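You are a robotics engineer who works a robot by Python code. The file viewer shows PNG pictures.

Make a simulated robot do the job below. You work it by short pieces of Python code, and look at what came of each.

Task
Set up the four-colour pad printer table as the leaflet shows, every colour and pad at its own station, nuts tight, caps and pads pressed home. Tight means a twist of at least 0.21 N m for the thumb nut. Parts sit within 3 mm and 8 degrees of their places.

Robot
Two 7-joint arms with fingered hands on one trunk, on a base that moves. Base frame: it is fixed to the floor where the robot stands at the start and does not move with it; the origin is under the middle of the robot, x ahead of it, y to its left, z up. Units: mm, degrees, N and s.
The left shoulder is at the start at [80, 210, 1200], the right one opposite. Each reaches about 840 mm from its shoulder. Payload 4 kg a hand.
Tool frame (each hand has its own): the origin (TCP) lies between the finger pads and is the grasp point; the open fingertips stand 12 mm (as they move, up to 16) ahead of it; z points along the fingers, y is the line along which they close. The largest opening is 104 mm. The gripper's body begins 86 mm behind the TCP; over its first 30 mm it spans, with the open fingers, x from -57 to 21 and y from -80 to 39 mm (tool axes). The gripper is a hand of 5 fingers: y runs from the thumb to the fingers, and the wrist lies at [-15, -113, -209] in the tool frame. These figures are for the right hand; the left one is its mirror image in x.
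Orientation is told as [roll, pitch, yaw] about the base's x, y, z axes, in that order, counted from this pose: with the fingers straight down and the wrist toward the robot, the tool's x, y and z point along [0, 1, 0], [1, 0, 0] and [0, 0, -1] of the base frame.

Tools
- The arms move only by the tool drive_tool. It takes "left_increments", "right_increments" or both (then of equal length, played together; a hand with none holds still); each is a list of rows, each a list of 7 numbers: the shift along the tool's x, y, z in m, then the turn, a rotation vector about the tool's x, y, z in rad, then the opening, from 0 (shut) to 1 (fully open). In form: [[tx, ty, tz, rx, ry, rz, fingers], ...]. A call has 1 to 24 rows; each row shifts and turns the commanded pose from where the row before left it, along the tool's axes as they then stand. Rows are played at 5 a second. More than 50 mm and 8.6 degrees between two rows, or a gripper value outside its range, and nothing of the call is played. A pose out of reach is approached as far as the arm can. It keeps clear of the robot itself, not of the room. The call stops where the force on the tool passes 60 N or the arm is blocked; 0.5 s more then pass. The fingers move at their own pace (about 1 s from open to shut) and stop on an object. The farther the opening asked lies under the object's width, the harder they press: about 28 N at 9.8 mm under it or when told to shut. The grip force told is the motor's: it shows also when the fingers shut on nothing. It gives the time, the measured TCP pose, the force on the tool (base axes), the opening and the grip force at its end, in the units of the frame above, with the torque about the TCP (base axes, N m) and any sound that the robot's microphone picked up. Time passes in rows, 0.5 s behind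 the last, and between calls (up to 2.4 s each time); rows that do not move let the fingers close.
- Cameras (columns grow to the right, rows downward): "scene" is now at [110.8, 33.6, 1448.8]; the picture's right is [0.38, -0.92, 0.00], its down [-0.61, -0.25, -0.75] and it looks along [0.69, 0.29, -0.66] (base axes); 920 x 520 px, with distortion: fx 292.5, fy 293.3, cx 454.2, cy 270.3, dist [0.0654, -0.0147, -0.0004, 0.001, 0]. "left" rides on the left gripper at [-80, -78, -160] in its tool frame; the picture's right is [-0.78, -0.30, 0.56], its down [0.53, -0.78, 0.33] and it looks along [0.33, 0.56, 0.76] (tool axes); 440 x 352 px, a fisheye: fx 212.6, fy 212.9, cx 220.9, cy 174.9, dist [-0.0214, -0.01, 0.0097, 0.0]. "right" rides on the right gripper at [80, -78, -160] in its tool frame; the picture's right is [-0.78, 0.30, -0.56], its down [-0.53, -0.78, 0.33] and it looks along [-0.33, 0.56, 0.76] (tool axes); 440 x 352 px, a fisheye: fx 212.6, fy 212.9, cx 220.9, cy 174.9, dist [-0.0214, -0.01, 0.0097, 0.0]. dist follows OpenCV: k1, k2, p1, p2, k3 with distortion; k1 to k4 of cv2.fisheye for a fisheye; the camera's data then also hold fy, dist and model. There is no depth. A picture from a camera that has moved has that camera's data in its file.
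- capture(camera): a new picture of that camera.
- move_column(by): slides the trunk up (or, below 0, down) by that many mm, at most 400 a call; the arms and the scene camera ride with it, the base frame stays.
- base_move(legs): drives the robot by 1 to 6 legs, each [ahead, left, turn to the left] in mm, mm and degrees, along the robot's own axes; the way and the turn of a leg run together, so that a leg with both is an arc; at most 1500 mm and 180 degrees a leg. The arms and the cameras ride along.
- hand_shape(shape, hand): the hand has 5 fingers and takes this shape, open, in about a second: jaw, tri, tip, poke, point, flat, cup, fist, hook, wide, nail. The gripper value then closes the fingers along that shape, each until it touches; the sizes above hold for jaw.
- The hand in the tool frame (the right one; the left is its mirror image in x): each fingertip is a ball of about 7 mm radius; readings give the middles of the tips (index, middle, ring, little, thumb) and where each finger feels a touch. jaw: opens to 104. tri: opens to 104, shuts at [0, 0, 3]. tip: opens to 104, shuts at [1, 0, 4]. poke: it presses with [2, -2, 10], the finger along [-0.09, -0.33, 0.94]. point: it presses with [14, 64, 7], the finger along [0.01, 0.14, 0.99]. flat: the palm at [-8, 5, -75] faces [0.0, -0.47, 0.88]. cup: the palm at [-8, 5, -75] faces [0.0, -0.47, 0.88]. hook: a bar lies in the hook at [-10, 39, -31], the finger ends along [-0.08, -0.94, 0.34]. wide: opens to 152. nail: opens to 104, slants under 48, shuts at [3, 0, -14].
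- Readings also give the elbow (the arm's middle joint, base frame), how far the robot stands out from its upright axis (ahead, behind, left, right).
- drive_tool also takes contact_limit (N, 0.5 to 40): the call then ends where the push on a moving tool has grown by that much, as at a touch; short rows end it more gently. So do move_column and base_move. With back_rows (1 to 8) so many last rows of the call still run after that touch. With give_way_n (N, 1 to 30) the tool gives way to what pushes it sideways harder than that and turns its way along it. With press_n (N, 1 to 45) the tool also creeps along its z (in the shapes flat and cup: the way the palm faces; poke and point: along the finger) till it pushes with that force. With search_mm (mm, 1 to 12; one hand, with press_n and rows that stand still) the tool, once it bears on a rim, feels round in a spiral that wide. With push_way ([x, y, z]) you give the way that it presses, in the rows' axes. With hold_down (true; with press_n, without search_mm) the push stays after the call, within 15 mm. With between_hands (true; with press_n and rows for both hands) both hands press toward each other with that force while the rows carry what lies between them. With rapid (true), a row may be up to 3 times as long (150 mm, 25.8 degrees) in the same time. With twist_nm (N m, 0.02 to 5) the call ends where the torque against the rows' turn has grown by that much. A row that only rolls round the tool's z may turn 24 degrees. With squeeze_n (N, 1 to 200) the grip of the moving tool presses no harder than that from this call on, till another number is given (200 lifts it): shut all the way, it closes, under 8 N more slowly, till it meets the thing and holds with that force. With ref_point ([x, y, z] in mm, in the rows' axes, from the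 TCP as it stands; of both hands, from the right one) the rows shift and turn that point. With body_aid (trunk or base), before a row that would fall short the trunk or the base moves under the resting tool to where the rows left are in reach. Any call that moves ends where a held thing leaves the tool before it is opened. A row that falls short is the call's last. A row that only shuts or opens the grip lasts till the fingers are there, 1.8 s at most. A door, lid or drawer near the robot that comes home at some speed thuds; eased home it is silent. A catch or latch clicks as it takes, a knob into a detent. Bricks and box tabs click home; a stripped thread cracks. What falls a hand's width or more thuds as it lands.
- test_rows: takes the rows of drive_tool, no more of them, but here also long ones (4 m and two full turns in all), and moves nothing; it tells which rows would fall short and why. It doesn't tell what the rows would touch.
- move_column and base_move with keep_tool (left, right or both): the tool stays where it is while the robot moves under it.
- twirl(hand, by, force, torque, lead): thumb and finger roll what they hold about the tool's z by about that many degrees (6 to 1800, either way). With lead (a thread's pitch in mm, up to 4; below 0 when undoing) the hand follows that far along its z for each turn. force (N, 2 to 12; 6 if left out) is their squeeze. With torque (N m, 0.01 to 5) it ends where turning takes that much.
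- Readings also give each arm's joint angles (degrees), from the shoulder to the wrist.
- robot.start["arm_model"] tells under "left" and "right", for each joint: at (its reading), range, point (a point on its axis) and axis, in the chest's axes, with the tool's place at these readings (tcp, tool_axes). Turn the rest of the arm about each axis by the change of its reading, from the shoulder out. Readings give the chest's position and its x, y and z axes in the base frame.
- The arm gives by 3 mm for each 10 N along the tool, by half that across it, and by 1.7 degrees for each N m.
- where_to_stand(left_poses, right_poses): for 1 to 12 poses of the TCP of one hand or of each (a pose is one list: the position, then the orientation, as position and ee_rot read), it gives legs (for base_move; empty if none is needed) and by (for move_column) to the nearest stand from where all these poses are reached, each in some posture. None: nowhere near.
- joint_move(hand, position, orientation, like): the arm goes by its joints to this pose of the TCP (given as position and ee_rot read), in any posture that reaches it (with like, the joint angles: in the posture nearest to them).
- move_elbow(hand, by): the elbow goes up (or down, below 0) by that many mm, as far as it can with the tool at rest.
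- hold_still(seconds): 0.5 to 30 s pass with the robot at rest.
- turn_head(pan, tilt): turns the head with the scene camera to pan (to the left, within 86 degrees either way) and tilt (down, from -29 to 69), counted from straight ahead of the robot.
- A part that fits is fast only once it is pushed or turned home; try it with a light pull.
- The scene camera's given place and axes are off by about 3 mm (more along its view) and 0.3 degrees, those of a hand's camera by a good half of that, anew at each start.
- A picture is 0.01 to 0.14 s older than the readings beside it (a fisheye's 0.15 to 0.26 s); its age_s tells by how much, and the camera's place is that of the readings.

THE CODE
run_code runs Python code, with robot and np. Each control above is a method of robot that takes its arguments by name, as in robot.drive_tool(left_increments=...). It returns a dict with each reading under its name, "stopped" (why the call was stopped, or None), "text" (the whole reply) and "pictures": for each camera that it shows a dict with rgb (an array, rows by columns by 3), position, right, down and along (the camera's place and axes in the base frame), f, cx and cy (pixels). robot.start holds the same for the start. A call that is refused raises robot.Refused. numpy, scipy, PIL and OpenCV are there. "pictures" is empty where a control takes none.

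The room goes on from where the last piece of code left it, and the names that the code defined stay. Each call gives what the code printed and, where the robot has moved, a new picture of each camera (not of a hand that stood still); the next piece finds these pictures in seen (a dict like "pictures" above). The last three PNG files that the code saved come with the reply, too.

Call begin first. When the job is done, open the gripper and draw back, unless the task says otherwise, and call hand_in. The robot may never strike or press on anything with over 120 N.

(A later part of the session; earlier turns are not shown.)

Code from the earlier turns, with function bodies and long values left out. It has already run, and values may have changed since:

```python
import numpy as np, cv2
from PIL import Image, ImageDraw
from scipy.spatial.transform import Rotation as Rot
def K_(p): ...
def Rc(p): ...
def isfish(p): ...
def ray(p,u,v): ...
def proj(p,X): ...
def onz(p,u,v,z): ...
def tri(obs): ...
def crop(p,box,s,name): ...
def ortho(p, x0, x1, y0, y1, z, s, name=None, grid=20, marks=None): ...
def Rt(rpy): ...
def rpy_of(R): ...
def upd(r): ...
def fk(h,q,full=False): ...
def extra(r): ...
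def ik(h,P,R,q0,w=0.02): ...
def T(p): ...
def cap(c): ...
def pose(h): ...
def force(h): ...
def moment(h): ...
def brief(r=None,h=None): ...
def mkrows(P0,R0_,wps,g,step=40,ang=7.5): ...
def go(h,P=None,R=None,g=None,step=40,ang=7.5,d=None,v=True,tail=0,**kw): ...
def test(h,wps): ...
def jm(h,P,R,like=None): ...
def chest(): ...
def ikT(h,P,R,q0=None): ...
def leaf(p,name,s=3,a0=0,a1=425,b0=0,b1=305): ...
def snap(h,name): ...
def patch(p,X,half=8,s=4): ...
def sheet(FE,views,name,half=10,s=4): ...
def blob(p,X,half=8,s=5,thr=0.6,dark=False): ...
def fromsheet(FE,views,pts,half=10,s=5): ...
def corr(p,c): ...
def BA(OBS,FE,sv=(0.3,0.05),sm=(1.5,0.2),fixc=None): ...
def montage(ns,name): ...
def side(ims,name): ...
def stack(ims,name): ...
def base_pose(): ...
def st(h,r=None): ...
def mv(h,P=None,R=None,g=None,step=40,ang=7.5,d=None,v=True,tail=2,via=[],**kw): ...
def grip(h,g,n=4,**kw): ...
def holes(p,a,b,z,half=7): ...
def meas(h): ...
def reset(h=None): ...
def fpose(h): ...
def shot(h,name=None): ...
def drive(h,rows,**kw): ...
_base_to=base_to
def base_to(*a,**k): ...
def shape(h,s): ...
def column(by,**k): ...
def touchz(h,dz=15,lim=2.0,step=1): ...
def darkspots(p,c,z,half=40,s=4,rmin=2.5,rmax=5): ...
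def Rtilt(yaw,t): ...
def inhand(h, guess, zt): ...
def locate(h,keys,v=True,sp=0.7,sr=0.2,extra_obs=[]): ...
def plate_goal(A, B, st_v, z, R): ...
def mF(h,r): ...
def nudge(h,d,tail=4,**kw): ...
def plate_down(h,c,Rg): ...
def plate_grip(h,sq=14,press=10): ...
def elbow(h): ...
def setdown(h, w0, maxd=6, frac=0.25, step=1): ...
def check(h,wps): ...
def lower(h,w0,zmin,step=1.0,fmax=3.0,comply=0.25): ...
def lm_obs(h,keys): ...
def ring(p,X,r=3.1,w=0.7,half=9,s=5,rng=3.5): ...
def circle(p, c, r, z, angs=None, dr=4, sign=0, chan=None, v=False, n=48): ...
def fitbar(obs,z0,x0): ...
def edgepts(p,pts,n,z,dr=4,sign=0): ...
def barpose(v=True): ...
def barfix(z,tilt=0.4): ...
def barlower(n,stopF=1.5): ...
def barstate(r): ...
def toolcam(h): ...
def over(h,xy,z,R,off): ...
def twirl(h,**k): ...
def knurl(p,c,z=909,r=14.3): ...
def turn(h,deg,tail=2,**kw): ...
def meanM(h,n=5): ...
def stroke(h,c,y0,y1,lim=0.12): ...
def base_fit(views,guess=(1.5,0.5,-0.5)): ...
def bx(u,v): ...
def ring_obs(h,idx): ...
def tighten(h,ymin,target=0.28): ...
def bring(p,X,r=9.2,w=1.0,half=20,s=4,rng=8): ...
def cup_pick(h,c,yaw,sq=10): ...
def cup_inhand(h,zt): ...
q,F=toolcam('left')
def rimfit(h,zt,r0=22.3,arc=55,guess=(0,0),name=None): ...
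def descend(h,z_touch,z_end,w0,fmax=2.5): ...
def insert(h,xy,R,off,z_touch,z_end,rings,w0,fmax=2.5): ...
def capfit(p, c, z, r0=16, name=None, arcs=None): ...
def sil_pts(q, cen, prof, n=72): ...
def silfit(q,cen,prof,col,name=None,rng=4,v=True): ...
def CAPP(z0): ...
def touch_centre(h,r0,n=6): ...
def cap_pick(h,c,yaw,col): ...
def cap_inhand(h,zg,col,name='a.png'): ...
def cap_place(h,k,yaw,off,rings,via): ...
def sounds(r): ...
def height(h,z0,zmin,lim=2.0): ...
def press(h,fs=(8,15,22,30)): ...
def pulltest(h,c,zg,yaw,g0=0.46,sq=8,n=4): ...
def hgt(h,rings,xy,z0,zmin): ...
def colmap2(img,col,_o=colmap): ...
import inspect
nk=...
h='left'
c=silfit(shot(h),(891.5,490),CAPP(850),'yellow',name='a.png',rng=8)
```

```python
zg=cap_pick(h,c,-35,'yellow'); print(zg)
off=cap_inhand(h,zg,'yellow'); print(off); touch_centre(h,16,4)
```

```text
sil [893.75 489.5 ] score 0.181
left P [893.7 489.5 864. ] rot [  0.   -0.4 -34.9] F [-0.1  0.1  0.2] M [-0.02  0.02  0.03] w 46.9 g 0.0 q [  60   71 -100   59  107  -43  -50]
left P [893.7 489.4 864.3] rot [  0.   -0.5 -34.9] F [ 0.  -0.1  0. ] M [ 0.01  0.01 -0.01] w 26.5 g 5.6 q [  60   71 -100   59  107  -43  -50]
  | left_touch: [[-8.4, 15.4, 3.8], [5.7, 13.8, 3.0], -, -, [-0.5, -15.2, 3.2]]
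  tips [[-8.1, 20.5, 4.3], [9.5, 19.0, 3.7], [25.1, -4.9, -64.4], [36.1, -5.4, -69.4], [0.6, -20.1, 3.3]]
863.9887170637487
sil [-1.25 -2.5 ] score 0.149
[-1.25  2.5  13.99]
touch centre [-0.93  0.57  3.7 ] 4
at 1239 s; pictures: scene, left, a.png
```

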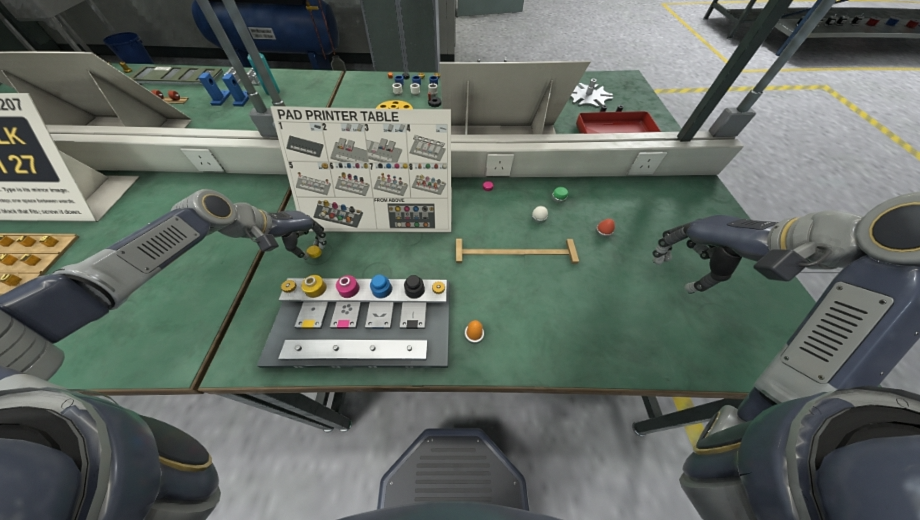

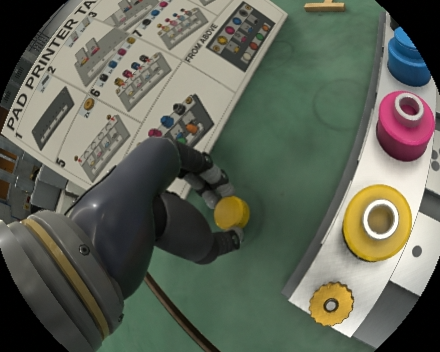

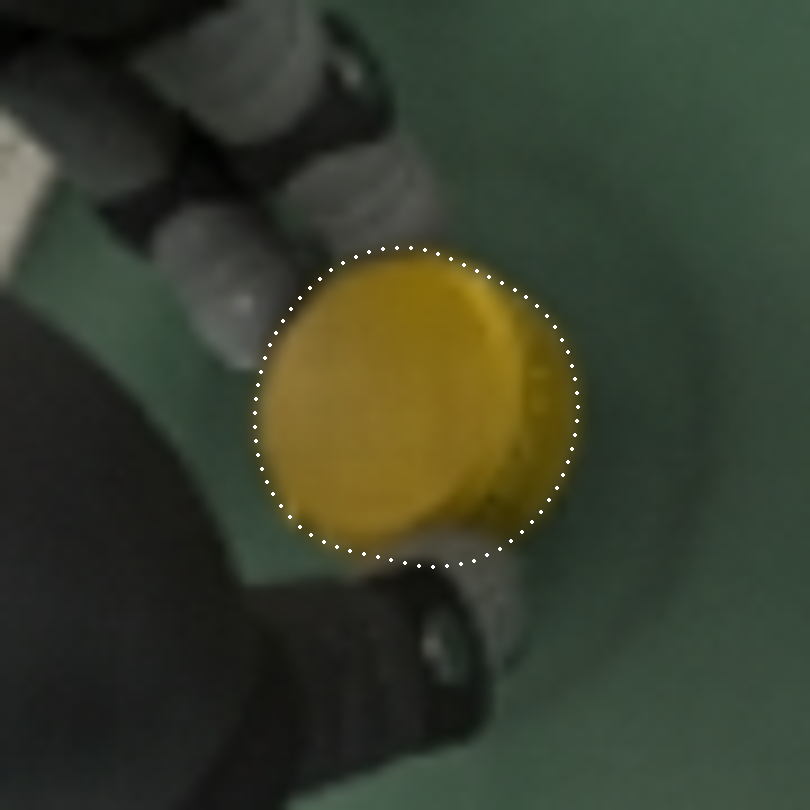

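```python
off=cap_inhand(h,zg,'yellow'); print(off)
nk=cap_place('left',0,-15,off,[0,1,2,3],via=[([890,488,965],Rtilt(-35,-.4)),([830,460,972],Rtilt(-20,-.4))])
```

```text
sil [-1.5 -2.5] score 0.146
[-1.5   2.5  13.99]
locate [-0.03  0.19 -0.66  0.04 -0.07 -0.03] res [ 0.2  0.  -0.1 -0.2 -0.  -0.  -0.1  0.3]
neck [776.1 446.4 929.5]
touch centre [-0.81  0.59  3.5 ] 4
err [0.61 0.6 ] [774.2 447.4 944.9]
0.6 [ 0.  -0.   0.4] []
-0.3 [ 0.2 -0.   0.1] []
-1.1 [ 0.4  0.4 -0.3] []
-1.7 [-0.6  0.1 -0. ] []
-2.4 [-0.2 -0.3 -0.2] []
-3.0 [-0.1  0.1  1.9] []
-3.5 [0.1 0.2 3.4] []
-4.7 [-0.2  0.5 -0.1] []
-5.7 [ 0.4  0.4 -0.2] []
-6.8 [1.  0.  0.2] []
-8.0 [0.5 1.1 0.2] []
-9.0 [ 1.   0.3 -0.1] []
-10.0 [-0.3  0.1 -0.1] []
-10.9 [ 0.4 -0.1  0.1] []
-12.0 [ 0.3 -0.5 -0.1] []
-12.9 [0.  0.4 0.9] []
-13.6 [-0.3  0.8  3.6] []
-14.1 [-0.6  1.8  5.2] []
at 1263 s; pictures: scene, left, a.png
```

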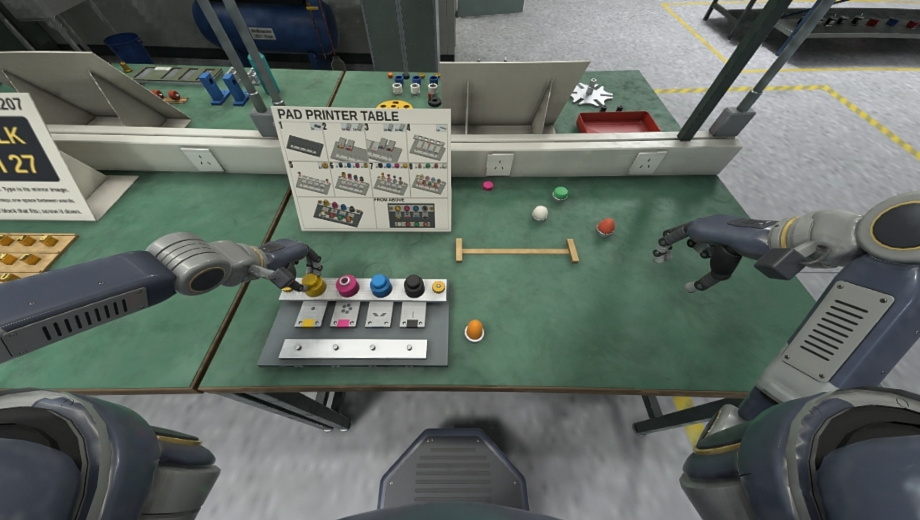

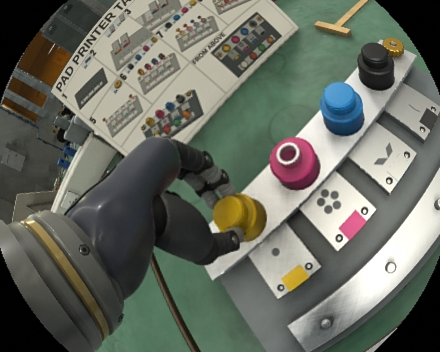

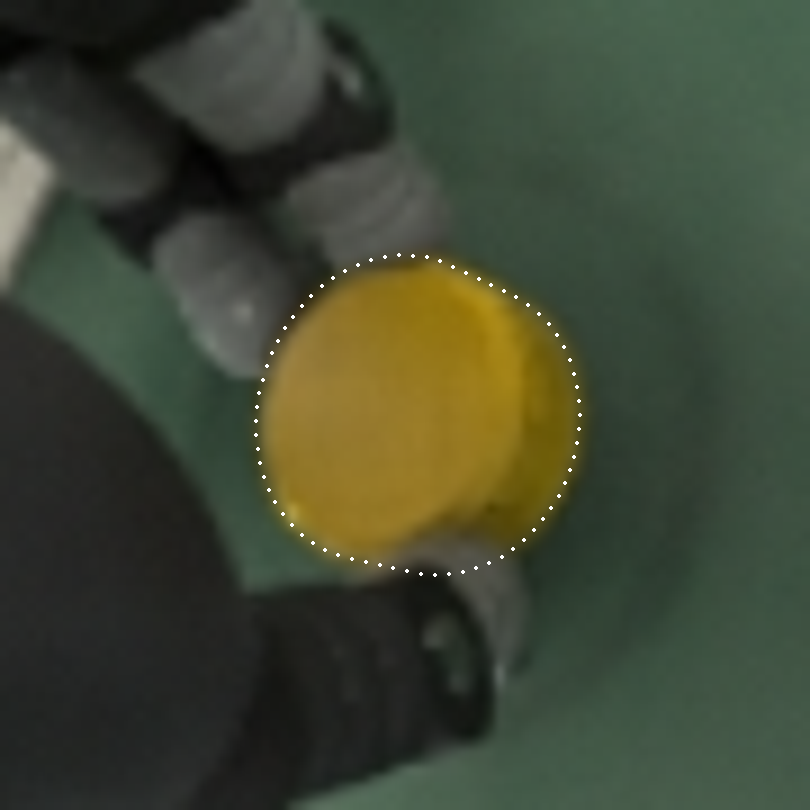

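```python
grip(h,0.44,n=4)
mv(h,d=[0,0,27],step=6,tail=2,v=False)
r=grip(h,0,n=5,squeeze_n=10)
hgt(h,[0,1,2,3],[nk[0],nk[1]],953,936)
press(h)
r=drive(h,[[0,0,0,0,0,0,0]]*10,press_n=3); locate(h,[],v=False,extra_obs=ring_obs(h,[0,1,2,3]),sp=2.0); print(fpose(h)[0].round(1),mF(h,r))
```

```text
left P [775.9 448.8 929.7] rot [  0.   -0.6 -14.9] F [-0.1  0.2  0. ] M [-0.03  0.01 -0.02] w 45.8 g 0.1 q [  78   92 -118  106   66  -27   26]
  tips [[-9.0, 30.8, 3.7], [9.0, 30.4, 2.6], [25.3, -6.9, -54.7], [36.9, -7.1, -62.1], [-0.1, -31.2, 3.4]]
left P [775.7 448.5 956.2] rot [ -0.1  -0.3 -14.9] F [ 0.  -0.  -0.2] M [-0.   -0.01  0.02] w 0.1 g 10.4 q [  79   96 -115  107   73  -28   24]
  tips [[-8.7, 2.9, 4.2], [8.3, 4.0, 4.0], [24.8, -5.9, -62.9], [36.7, -7.2, -68.8], [-0.2, -3.4, 2.4]]
height at 3 N: reading 944.9 located 944.1 [0.8 0.2 3.2]
8 [776.3 445.3 944.4] [0.6 0.6 7.2] 0.1 ['left_touch: [[-4.3, 3.4, 7.8], -, -, -, -]']
15 [776.5 445.4 944.6] [-0.4  1.5 14.3] 0.1 ['left_touch: [[-4.6, 3.2, 8.1], -, -, -, [-1.5, -3.3, 6.6]]']
22 [775.7 445.6 944.6] [-1.5  1.9 21.1] 0.1 ['left_touch: [[-5.3, 2.7, 8.9], -, -, -, [-1.0, -4.4, 8.6]]']
30 [776.5 444.5 944.6] [-2.   3.4 28.8] 0.1 ['left_touch: [[-5.0, 3.2, 9.4], -, -, -, [-1.3, -4.3, 8.9]]']
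[776.1 445.7 944.1] [0.47 0.3  5.53]
at 1284 s; pictures: scene, left
```

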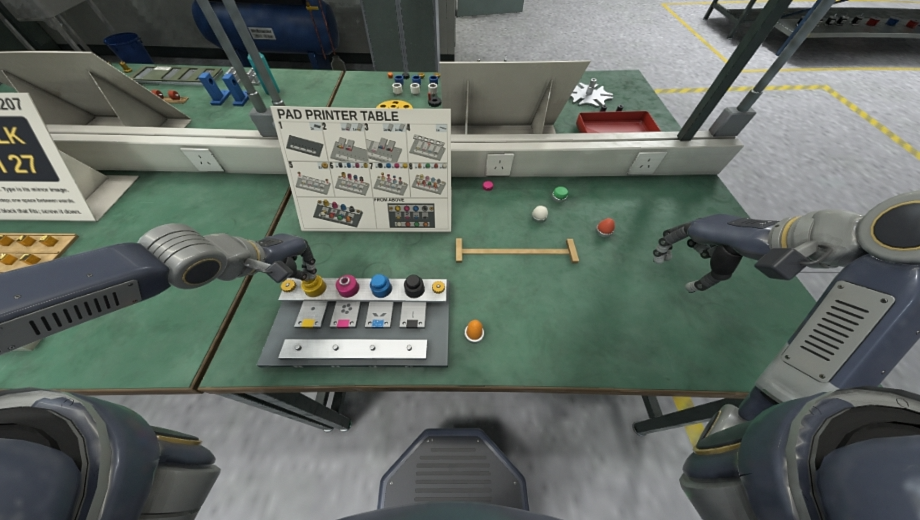

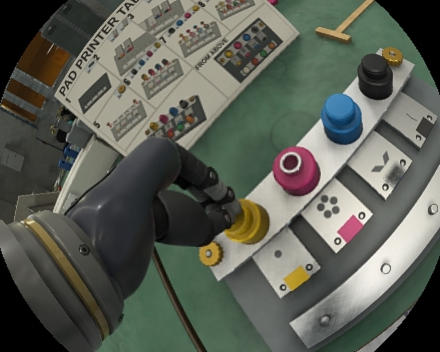

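```python
def captest(h,nk,yaw):
    mv(h,d=[0,0,15],step=4,tail=2,v=False)
    grip(h,0.46,n=4)
    pulltest(h,nk,932.5,yaw)
    for i in range(8):
        r=nudge(h,[0,0,-1],tail=3); F=mF(h,r); print(fpose(h)[0].round(1),F.round(2))
        if F[2]>1.5: break
    grip(h,0.46,n=4)
    mv(h,d=[0,0,40],step=7,tail=3)
captest(h,nk,-15)
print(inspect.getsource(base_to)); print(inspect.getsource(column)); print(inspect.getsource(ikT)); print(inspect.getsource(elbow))
```

```text
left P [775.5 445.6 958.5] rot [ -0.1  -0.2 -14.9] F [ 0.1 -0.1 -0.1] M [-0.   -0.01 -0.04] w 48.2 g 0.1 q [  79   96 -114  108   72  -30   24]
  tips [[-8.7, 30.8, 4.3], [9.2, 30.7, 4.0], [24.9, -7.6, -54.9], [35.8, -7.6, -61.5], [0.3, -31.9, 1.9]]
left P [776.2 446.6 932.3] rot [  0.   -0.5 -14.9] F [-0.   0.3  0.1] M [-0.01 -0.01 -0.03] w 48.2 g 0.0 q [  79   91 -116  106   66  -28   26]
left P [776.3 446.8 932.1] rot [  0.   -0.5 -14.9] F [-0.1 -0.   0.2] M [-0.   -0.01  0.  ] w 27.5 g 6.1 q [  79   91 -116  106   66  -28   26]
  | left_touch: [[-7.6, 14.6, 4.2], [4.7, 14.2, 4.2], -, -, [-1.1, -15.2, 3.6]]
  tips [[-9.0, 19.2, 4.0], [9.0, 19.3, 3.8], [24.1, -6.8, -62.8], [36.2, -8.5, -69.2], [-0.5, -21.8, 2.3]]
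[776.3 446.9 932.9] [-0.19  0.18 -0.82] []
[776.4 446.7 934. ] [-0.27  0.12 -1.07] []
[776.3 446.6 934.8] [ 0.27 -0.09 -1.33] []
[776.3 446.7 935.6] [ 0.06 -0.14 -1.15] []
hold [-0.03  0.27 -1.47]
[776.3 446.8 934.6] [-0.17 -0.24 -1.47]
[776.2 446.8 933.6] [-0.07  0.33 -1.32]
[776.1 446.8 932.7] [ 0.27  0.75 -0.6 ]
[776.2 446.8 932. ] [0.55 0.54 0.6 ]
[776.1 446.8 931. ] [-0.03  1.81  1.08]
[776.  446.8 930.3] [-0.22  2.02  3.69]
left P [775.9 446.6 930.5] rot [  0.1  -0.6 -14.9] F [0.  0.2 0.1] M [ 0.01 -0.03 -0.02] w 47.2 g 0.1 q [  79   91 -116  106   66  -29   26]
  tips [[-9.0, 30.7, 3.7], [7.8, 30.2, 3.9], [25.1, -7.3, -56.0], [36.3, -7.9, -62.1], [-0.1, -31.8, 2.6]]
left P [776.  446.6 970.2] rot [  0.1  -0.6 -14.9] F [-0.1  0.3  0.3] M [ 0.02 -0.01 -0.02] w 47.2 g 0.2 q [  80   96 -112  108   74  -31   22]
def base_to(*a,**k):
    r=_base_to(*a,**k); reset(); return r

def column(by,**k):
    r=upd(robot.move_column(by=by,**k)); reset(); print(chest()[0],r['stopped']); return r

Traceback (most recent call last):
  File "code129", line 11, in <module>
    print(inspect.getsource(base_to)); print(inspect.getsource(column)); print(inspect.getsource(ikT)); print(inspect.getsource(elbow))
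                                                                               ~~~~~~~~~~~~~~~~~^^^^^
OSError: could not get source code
at 1308 s; pictures: scene, left
```

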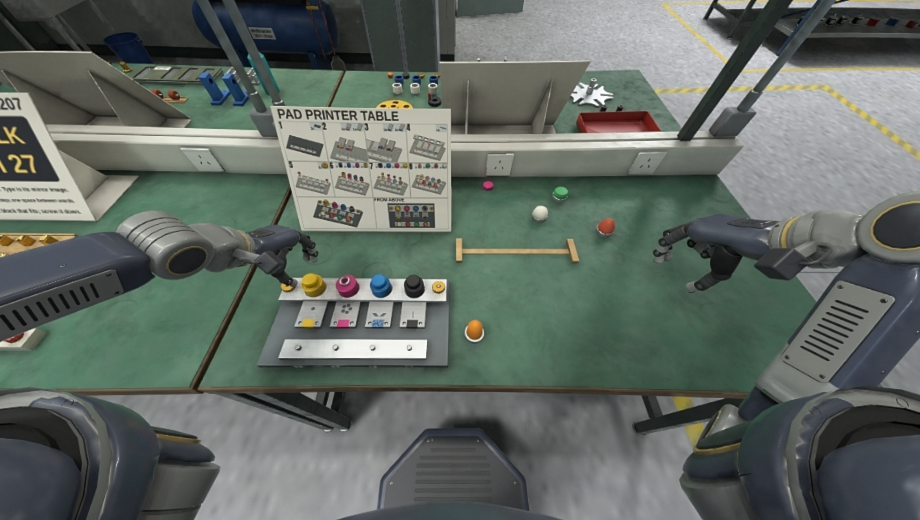

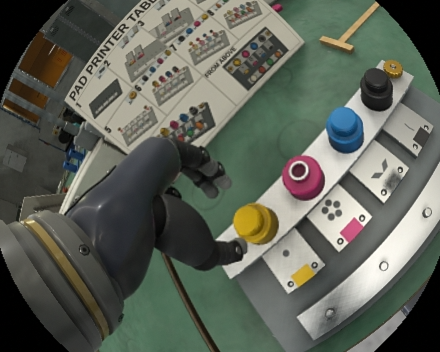

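```python
mv('left',[700,520,1110],Rtilt(-30,-.4),via=[([770,450,1040],Rtilt(-15,-.4))],step=30,tail=2)
print(elbow('left'),elbow('right'),chest()[0])
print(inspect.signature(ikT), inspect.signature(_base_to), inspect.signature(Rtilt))
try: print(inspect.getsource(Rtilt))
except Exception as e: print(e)
print(Rtilt(90,0).round(2)); print(Rtilt(0,20).round(2)); print(Rtilt(90,20).round(2))
p=shot('scene'); crop(p,440,130,660,260,4,'a.png') if False else None
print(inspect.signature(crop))
```

```text
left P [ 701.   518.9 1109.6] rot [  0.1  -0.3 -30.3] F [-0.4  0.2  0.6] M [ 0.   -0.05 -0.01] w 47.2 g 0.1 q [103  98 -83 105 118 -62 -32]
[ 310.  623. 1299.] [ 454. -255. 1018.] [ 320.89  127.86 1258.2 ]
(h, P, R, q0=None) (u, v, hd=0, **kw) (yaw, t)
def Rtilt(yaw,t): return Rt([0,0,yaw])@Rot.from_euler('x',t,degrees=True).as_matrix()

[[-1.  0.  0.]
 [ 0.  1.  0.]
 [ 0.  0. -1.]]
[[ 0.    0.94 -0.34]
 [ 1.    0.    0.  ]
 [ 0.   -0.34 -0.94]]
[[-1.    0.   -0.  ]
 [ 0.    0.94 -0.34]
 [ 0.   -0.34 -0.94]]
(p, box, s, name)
at 1310 s; pictures: scene, left
```

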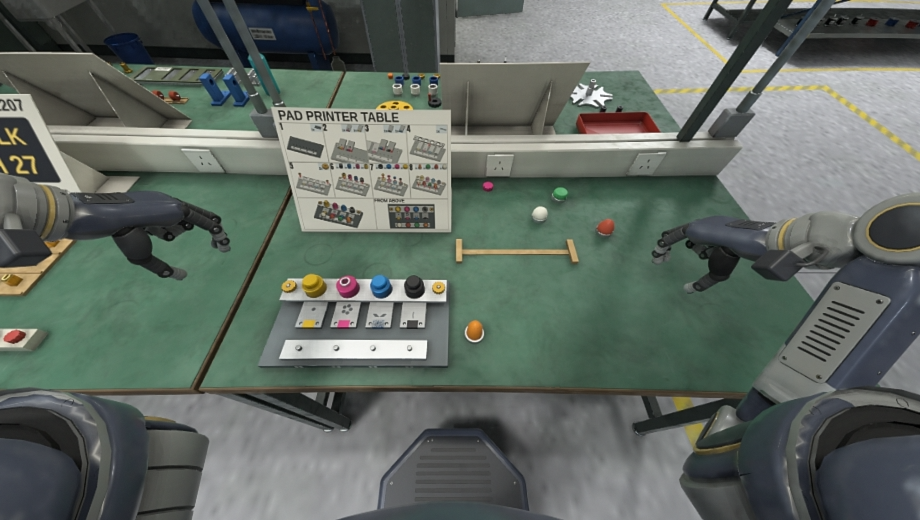

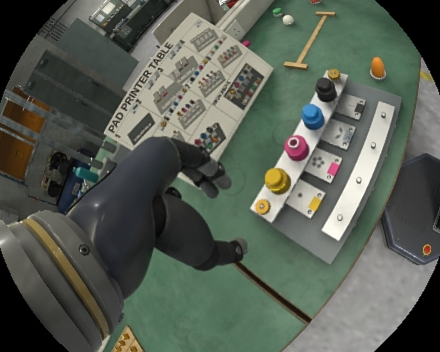

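```python
r=upd(robot.move_elbow(hand='right',by=120)); reset('right'); print(elbow('right'),r['stopped']); st('right')
r=base_to(495,30); print(r['stopped'],chest()[0]); st('right'); st('left'); print(elbow('left'),elbow('right'))
upd(robot.turn_head(pan=0,tilt=45))
p=shot('scene','s_far'); 
x=proj(p,np.array([1178,22,857.])); print(x)
x=np.ravel(x)
crop(p,(int(x[0])-60,int(x[1])-80,int(x[0])+180,int(x[1])+90),4,'a.png')
```

```text
[ 351. -351. 1136.] None
right P [ 715.7 -253.6 1057.3] rot [-0.   0.4 19.6] F [ 0.2 -0.2  0.9] M [0.01 0.02 0.03] w 47.6 g 0.1 q [ 98  68 -70 111  82 -80 -12]
base [ 495.6   28.  1254.3] [492.9  28.3   0.6] None
None [ 495.55   28.01 1254.3 ]
right P [ 891.  -352.  1057.3] rot [ 0.1  0.2 19.7] F [-0.5 -0.6  0.3] M [-0.03 -0.05  0.01] w 47.6 g 0.0 q [ 98  68 -70 111  82 -80 -13]
left P [ 876.5  419.4 1110.4] rot [  0.2  -0.2 -30.3] F [-0.6  0.  -0.2] M [ 0.02 -0.02 -0.03] w 47.2 g 0.2 q [103  98 -82 105 118 -62 -31]
[ 483.  525. 1297.] [ 522. -450. 1133.]
[[458.17 286.47]]
at 1315 s; pictures: scene, right, left, a.png
```

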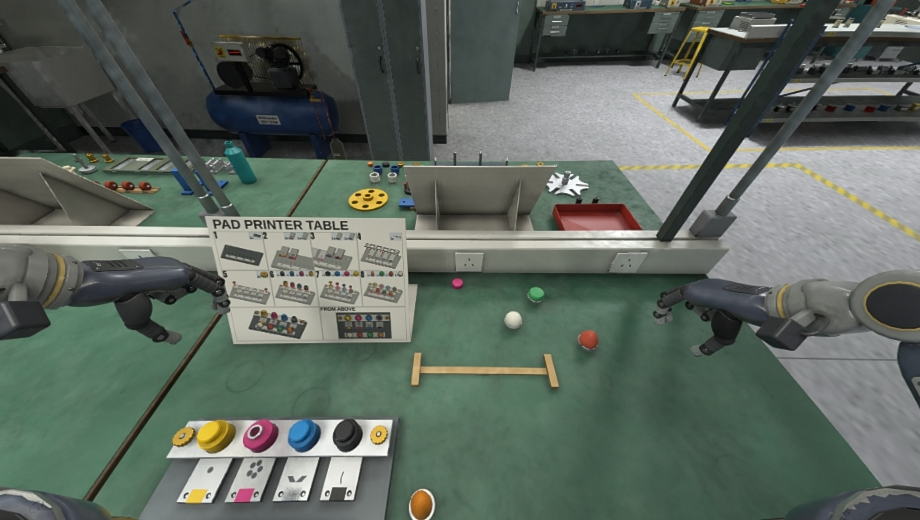

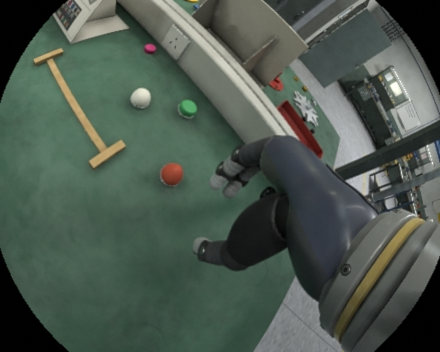

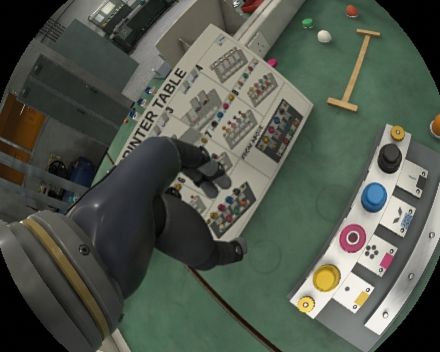

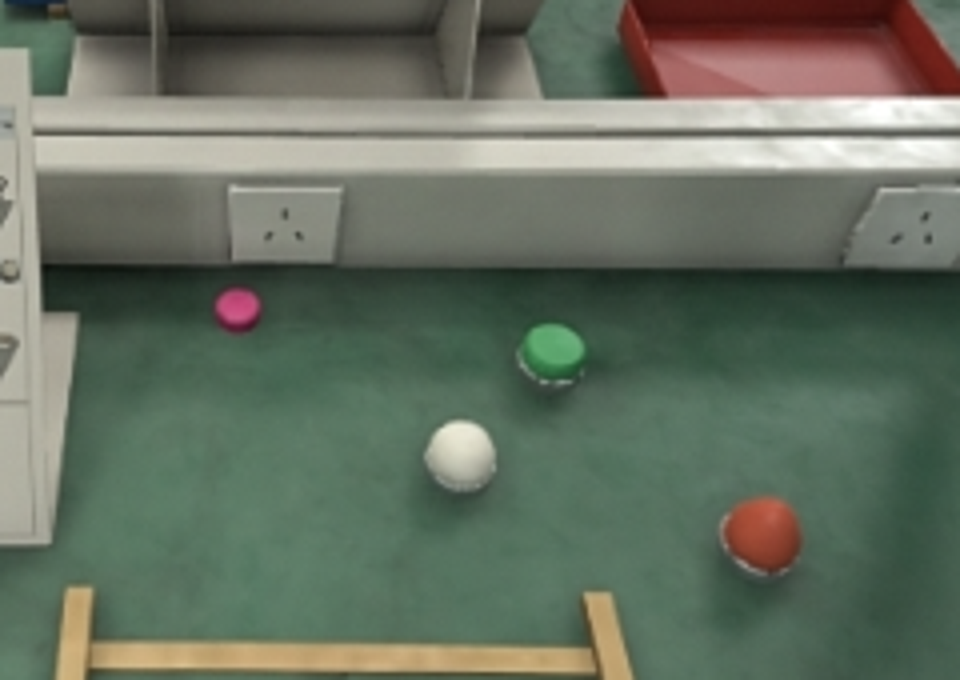

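```python
h='right'
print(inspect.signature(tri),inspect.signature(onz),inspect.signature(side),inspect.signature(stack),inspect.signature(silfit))
ps=shot('scene','s_far')
print('wall bottom',onz(ps,(458,272.3),850),onz(ps,(540,272.6),850))
def Ry(yaw,ty,tx=-0.4): return Rt([0,0,yaw])@Rot.from_euler('y',ty,degrees=True).as_matrix()@Rot.from_euler('x',tx,degrees=True).as_matrix()
print(Ry(90,20).round(2),Ry(90,-20).round(2))
print(check(h,[([1050,-120,1010],Ry(45,0))]))
mv(h,[1050,-120,1010],Ry(45,0),step=30,tail=5)
q=shot(h,'r_far1'); Image.fromarray(q['rgb']).resize((1320,1056),Image.BICUBIC).save('a.png')
```

```text
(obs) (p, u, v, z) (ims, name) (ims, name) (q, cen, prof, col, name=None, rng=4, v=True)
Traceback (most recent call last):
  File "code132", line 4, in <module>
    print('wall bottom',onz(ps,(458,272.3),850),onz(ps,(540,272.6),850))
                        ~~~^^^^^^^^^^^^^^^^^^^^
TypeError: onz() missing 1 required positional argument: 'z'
at 1315 s; pictures: none, as the robot has not moved
```

```python
print('wall bottom',onz(ps,458,272.3,850),onz(ps,540,272.6,850))
def Ry(yaw,ty,tx=-0.4): return Rt([0,0,yaw])@Rot.from_euler('y',ty,degrees=True).as_matrix()@Rot.from_euler('x',tx,degrees=True).as_matrix()
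print(Ry(90,20).round(2),Ry(90,-20).round(2))
ok=check(h,[([1050,-120,1010],Ry(45,0))])
if ok:
    mv(h,[1050,-120,1010],Ry(45,0),step=30,tail=5)
    q=shot(h,'r_far1'); Image.fromarray(q['rgb']).resize((1320,1056),Image.BICUBIC).save('a.png')
```

```text
wall bottom [1242.86   22.27  850.  ] [1243.33 -230.31  850.  ]
[[-0.94  0.   -0.34]
 [ 0.    1.    0.01]
 [ 0.34  0.01 -0.94]] [[-0.94 -0.    0.34]
 [ 0.    1.    0.01]
 [-0.34  0.01 -0.94]]
right P [1049.7 -116.9 1010.9] rot [-0.2 -0.3 45.2] F [ 0.3  0.3 -0.1] M [-0.04 -0.02  0.  ] w 47.6 g 0.0 q [ 47  69 -75  88  74 -66 -10]
at 1318 s; pictures: scene, right, a.png
```

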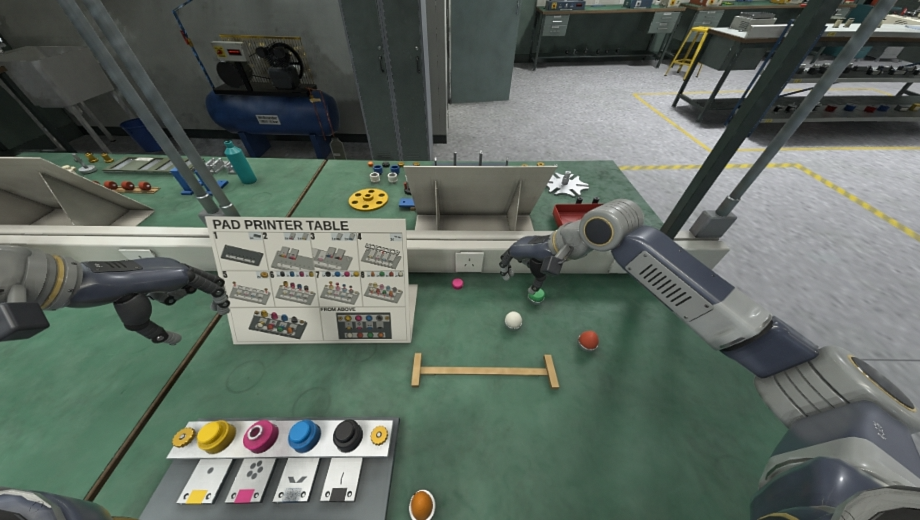

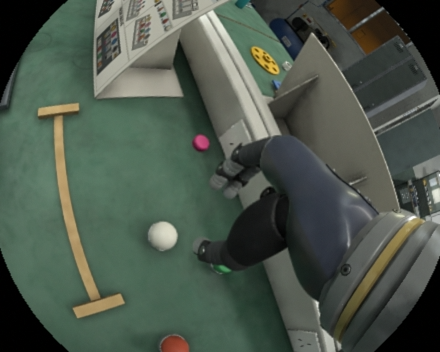

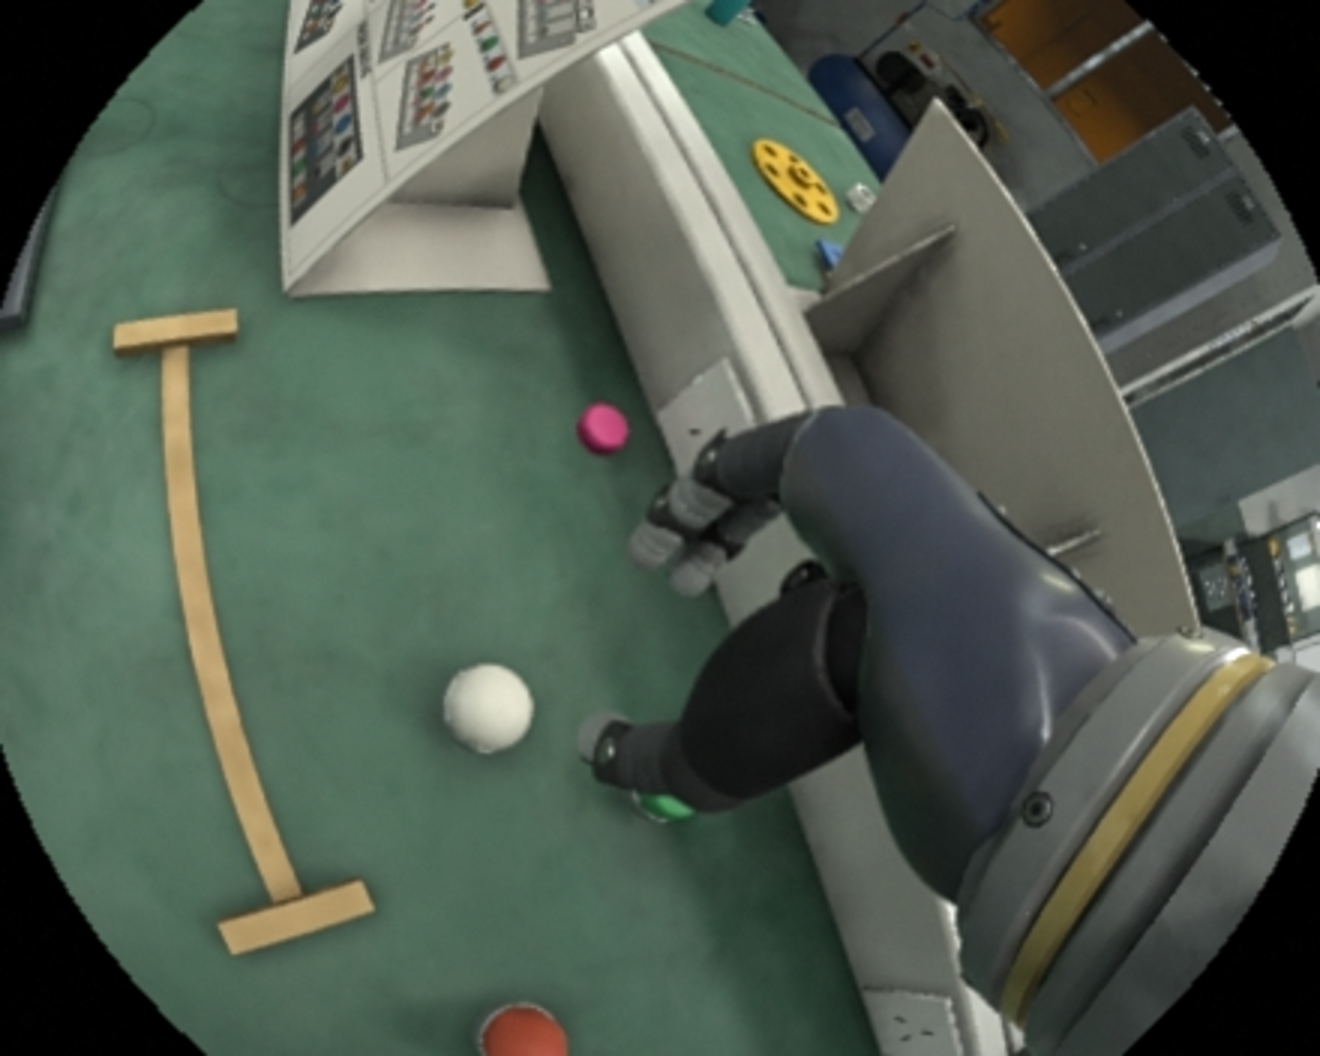

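```python
def s2(x,y): return (398+x/4-0.375,206+y/4-0.375)
def r2(x,y): return (x/3-1/3,y/3-1/3)
for nm,a,b in [('sock TL',s2(229,186),r2(722,362)),('sock BL',s2(232,262),r2(657,415)),('cap',s2(238,304),r2(603,426))]:
    try: print(nm,tri([(ps,*a),(q,*b)]))
    except Exception as e: print('err',e)
for b in [(545,140),(600,285),(640,380),(735,640),(800,830)]: print(onz(q,*r2(*b),850).round(1))
c=silfit(q,(1178,22),CAPP(850),'magenta',name='a.png',rng=10); print(c)
```

```text
sock TL (array([1246.59,   32.6 ,  923.92]), [4.6, 4.6])
sock BL (array([1237.44,   29.35,  855.58]), [3.5, 3.5])
cap (array([1186.81,   23.83,  860.35]), [5.5, 5.5])
[1233.9  327.9  850. ]
[1231.5  147.9  850. ]
[1234.6   59.9  850. ]
[1232. -138.  850.]
[1228.5 -282.2  850. ]
sil [1182.5    21.25] score 0.235
[1182.5    21.25]
at 1318 s; pictures: a.png
```

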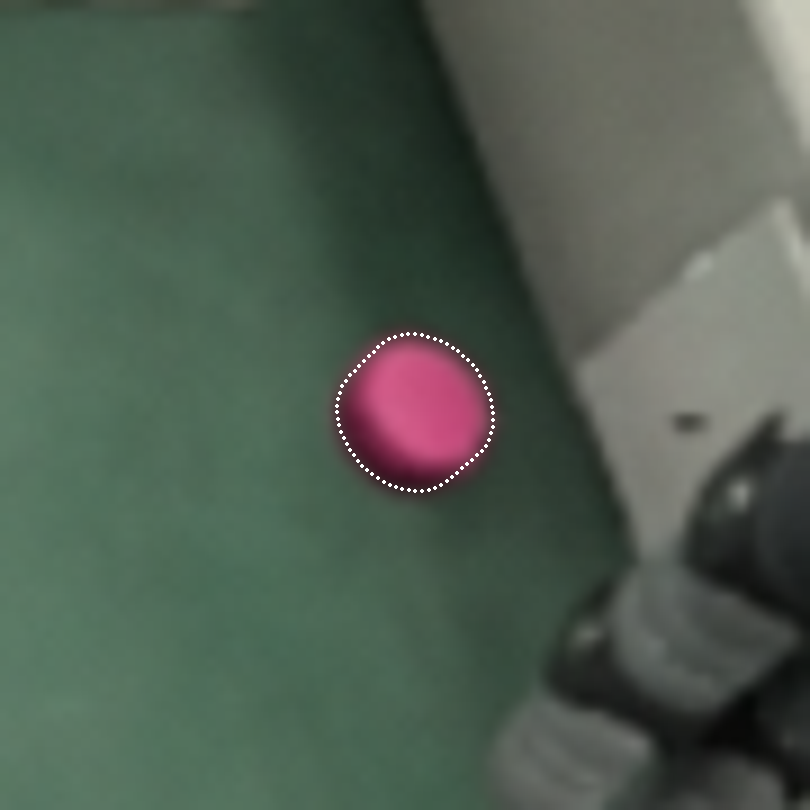

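```python
mv(h,[1060,-90,1060],Ry(60,-8),step=30,tail=1,v=False)
column(-70)
st('left'); st('right'); print(elbow('right'),elbow('left'))
Rm=Ry(88,-16)
ok=check(h,[([1120,10,960],Rm),([1160,21,900],Rm),([1182.5,21,880],Rm),([1182.5,21,864],Rm)]); print(ok)
if ok:
    mv(h,[1160,21,900],Rm,via=[([1120,10,960],Rm)],step=20,tail=5)
    q=shot(h,'r_far2'); c=silfit(q,c,CAPP(850),'magenta',rng=6); print(c)
    Image.fromarray(q['rgb']).resize((1320,1056),Image.BICUBIC).save('a.png')
```

```text
[ 496.26   30.52 1185.6 ] None
left P [ 876.2  421.  1040.2] rot [  0.1  -0.3 -30.3] F [-0.3 -0.5  0.6] M [ 0.04 -0.01  0.03] w 47.2 g 0.1 q [103  98 -82 105 118 -62 -32]
right P [1060.1  -91.6  990.4] rot [-7.8 -0.3 59.8] F [ 0.2 -0.2  0.4] M [ 0.01 -0.   -0.04] w 47.6 g 0.1 q [ 41  76 -72  86  80 -69 -22]
[ 782. -386. 1107.] [ 486.  524. 1225.]
True
right P [1160.    21.7  901.3] rot [-16.2  -0.6  88. ] F [ 0.5  0.1 -0. ] M [0.   0.   0.02] w 47.6 g 0.1 q [ 11  73 -68  42  91 -61 -73]
sil [1183.25   22.  ] score 0.224
[1183.25   22.  ]
at 1325 s; pictures: scene, right, left, a.png
```

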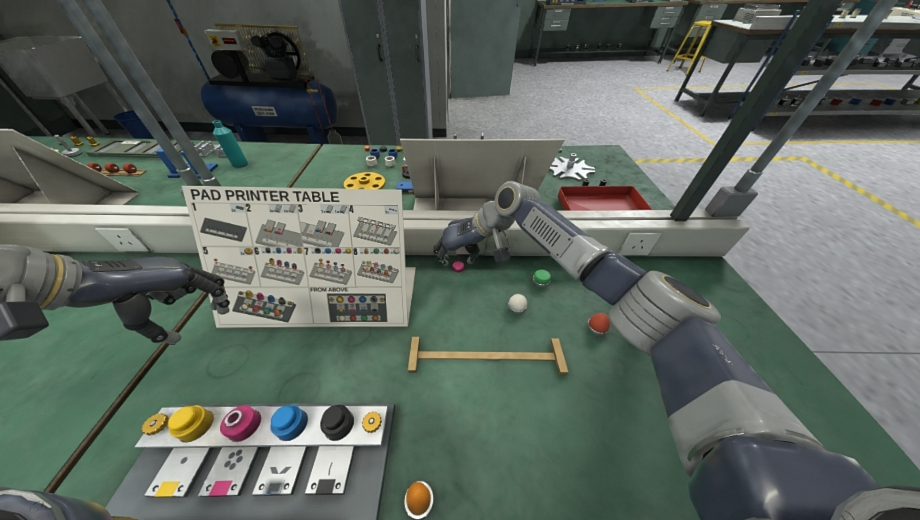

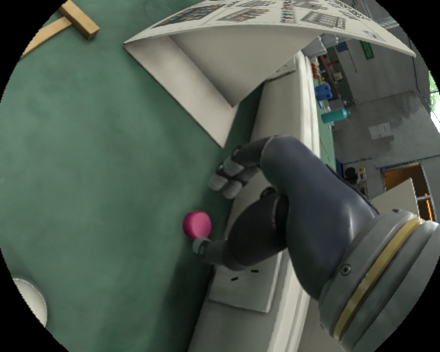

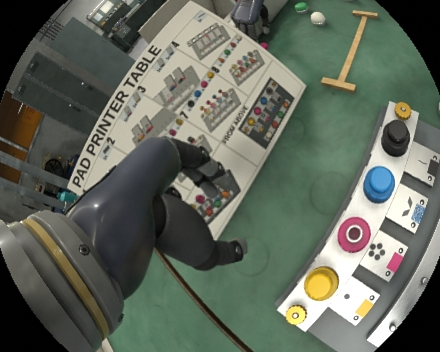

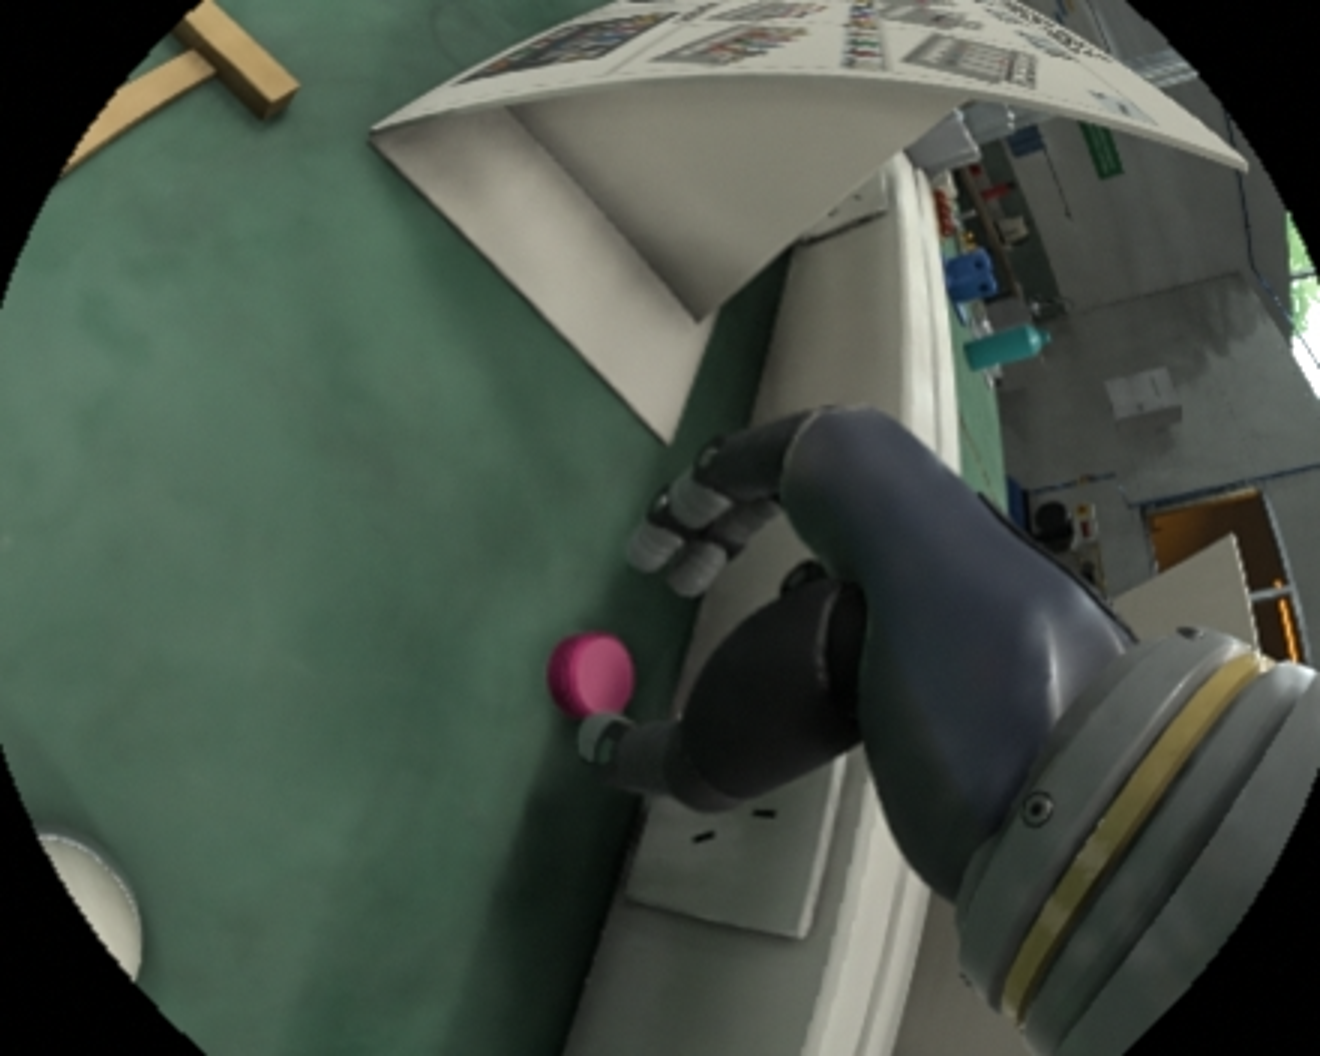

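```python
r=mv(h,[1176,22,880],Rm,step=5,contact_limit=3,tail=4)
if not r['stopped']:
    q=shot(h); c=silfit(q,c,CAPP(850),'magenta',rng=4,name='a.png'); print(c)
    r=mv(h,[c[0]-1.1,c[1],864.2],Rm,step=3,contact_limit=2.5,tail=3)
    print(r['right_fingertips'], r.get('right_touch'))
    P,R=fpose(h); print([(P+R@np.array(t_)).round(1) for t_ in r['right_fingertips']])
```

```text
right P [1176.    21.2  879.7] rot [-16.   -0.3  88.1] F [ 0.  -0.2  0.1] M [ 0.01 -0.   -0.02] w 47.6 g 0.0 q [  6  73 -66  32  93 -60 -79]
sil [1182.    21.5] score 0.215
[1182.    21.5]
right P [1181.5   21.7  865. ] rot [-16.1  -0.3  88.1] F [-0.1 -0.1  2. ] M [0.02 0.   0.  ] w 47.2 g 0.0 q [  4  73 -65  26  93 -60 -83]
  | right_touch: [[13.1, 32.1, 11.5], -, -, -, -]
  | stopped in row 9 (right hand): the force on the tool changed by as much as was asked; the commanded pose now lies on the row's line, as far along as the tool got
[[9.1, 30.6, 4.1], [-8.1, 31.1, 4.4], [-24.8, -6.4, -54.9], [-37.1, -7.7, -61.9], [-0.4, -31.7, 2.6]] [[13.1, 32.1, 11.5], None, None, None, None]
[array([1174.9,   52.5,  858.7]), array([1191.5,   52.5,  863.2]), array([1189.9,   14.7,  924.6]), array([1199.7,   13. ,  934.7]), array([1181.6,  -10. ,  862.4])]
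at 1329 s; pictures: scene, right, a.png
```

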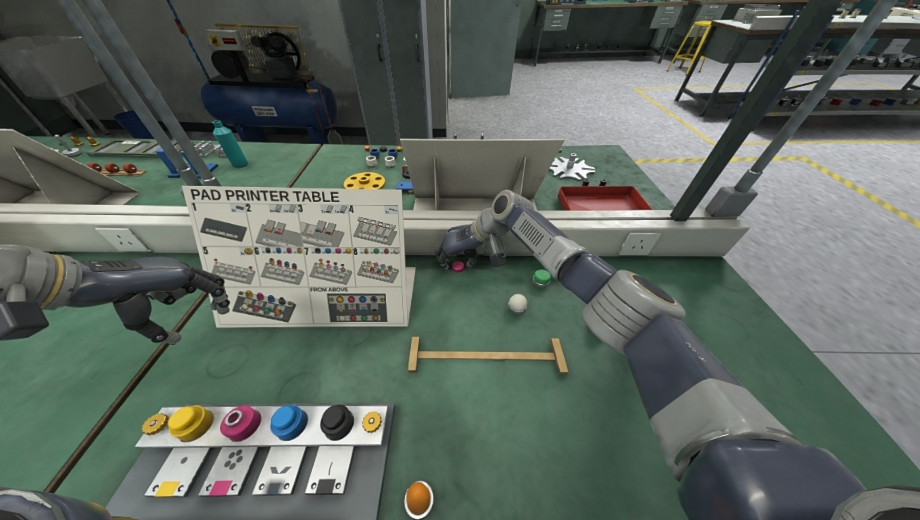

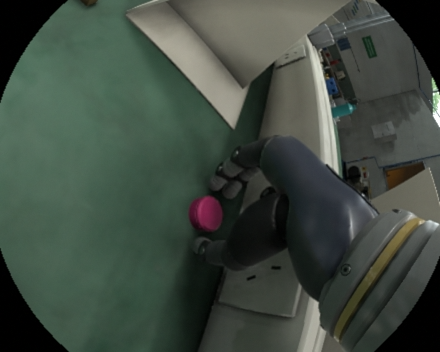

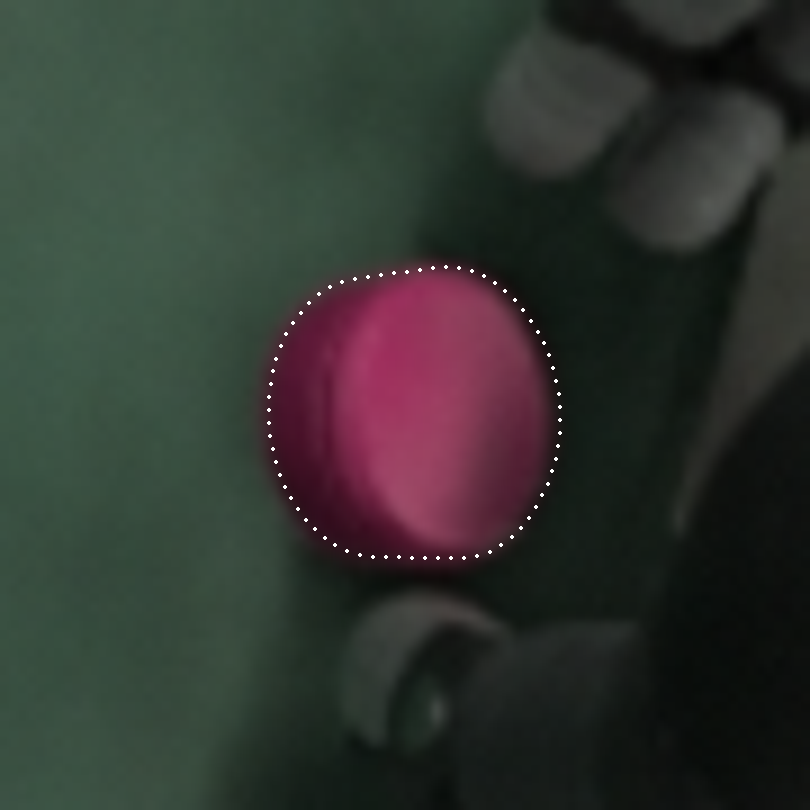

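```python
nudge(h,[0,0,0.7],tail=2); zgm=fpose(h)[0][2]
grip(h,0.1,n=5,squeeze_n=6)
r=mv(h,d=[-10,0,20],step=5,tail=4)
q=shot(h); P,R=fpose(h); c2=silfit(q,(P[0]+1,P[1]),CAPP(850+P[2]-zgm),'magenta',rng=4,name='a.png'); print(c2,P,zgm)
```

```text
right P [1182.2   21.9  865.5] rot [-16.1  -0.2  88.1] F [0.2 0.5 1.1] M [0.04 0.02 0.01] w 25.5 g 5.8 q [  4  73 -65  26  93 -60 -83]
  | right_touch: [[9.3, 17.2, 6.1], [-6.3, 12.4, 5.7], -, -, [0.8, -15.1, 2.2]]
  tips [[8.9, 20.8, 4.1], [-9.1, 17.5, 3.1], [-24.7, -7.0, -63.5], [-37.8, -5.1, -68.7], [0.3, -20.1, 3.1]]
right P [1172.    21.7  885.4] rot [-16.1  -0.1  88.1] F [ 0.3  0.3 -0.1] M [ 0.   -0.02  0.04] w 25.7 g 6.1 q [  7  73 -66  35  91 -61 -77]
  | right_touch: [[7.9, 16.0, 4.2], [-4.8, 12.6, 5.6], -, -, [2.5, -15.1, 2.6]]
sil [1171.     23.21] score 0.174
[1171.     23.21] [1172.     21.71  885.38] 865.5606646078327
at 1334 s; pictures: scene, right, a.png
```

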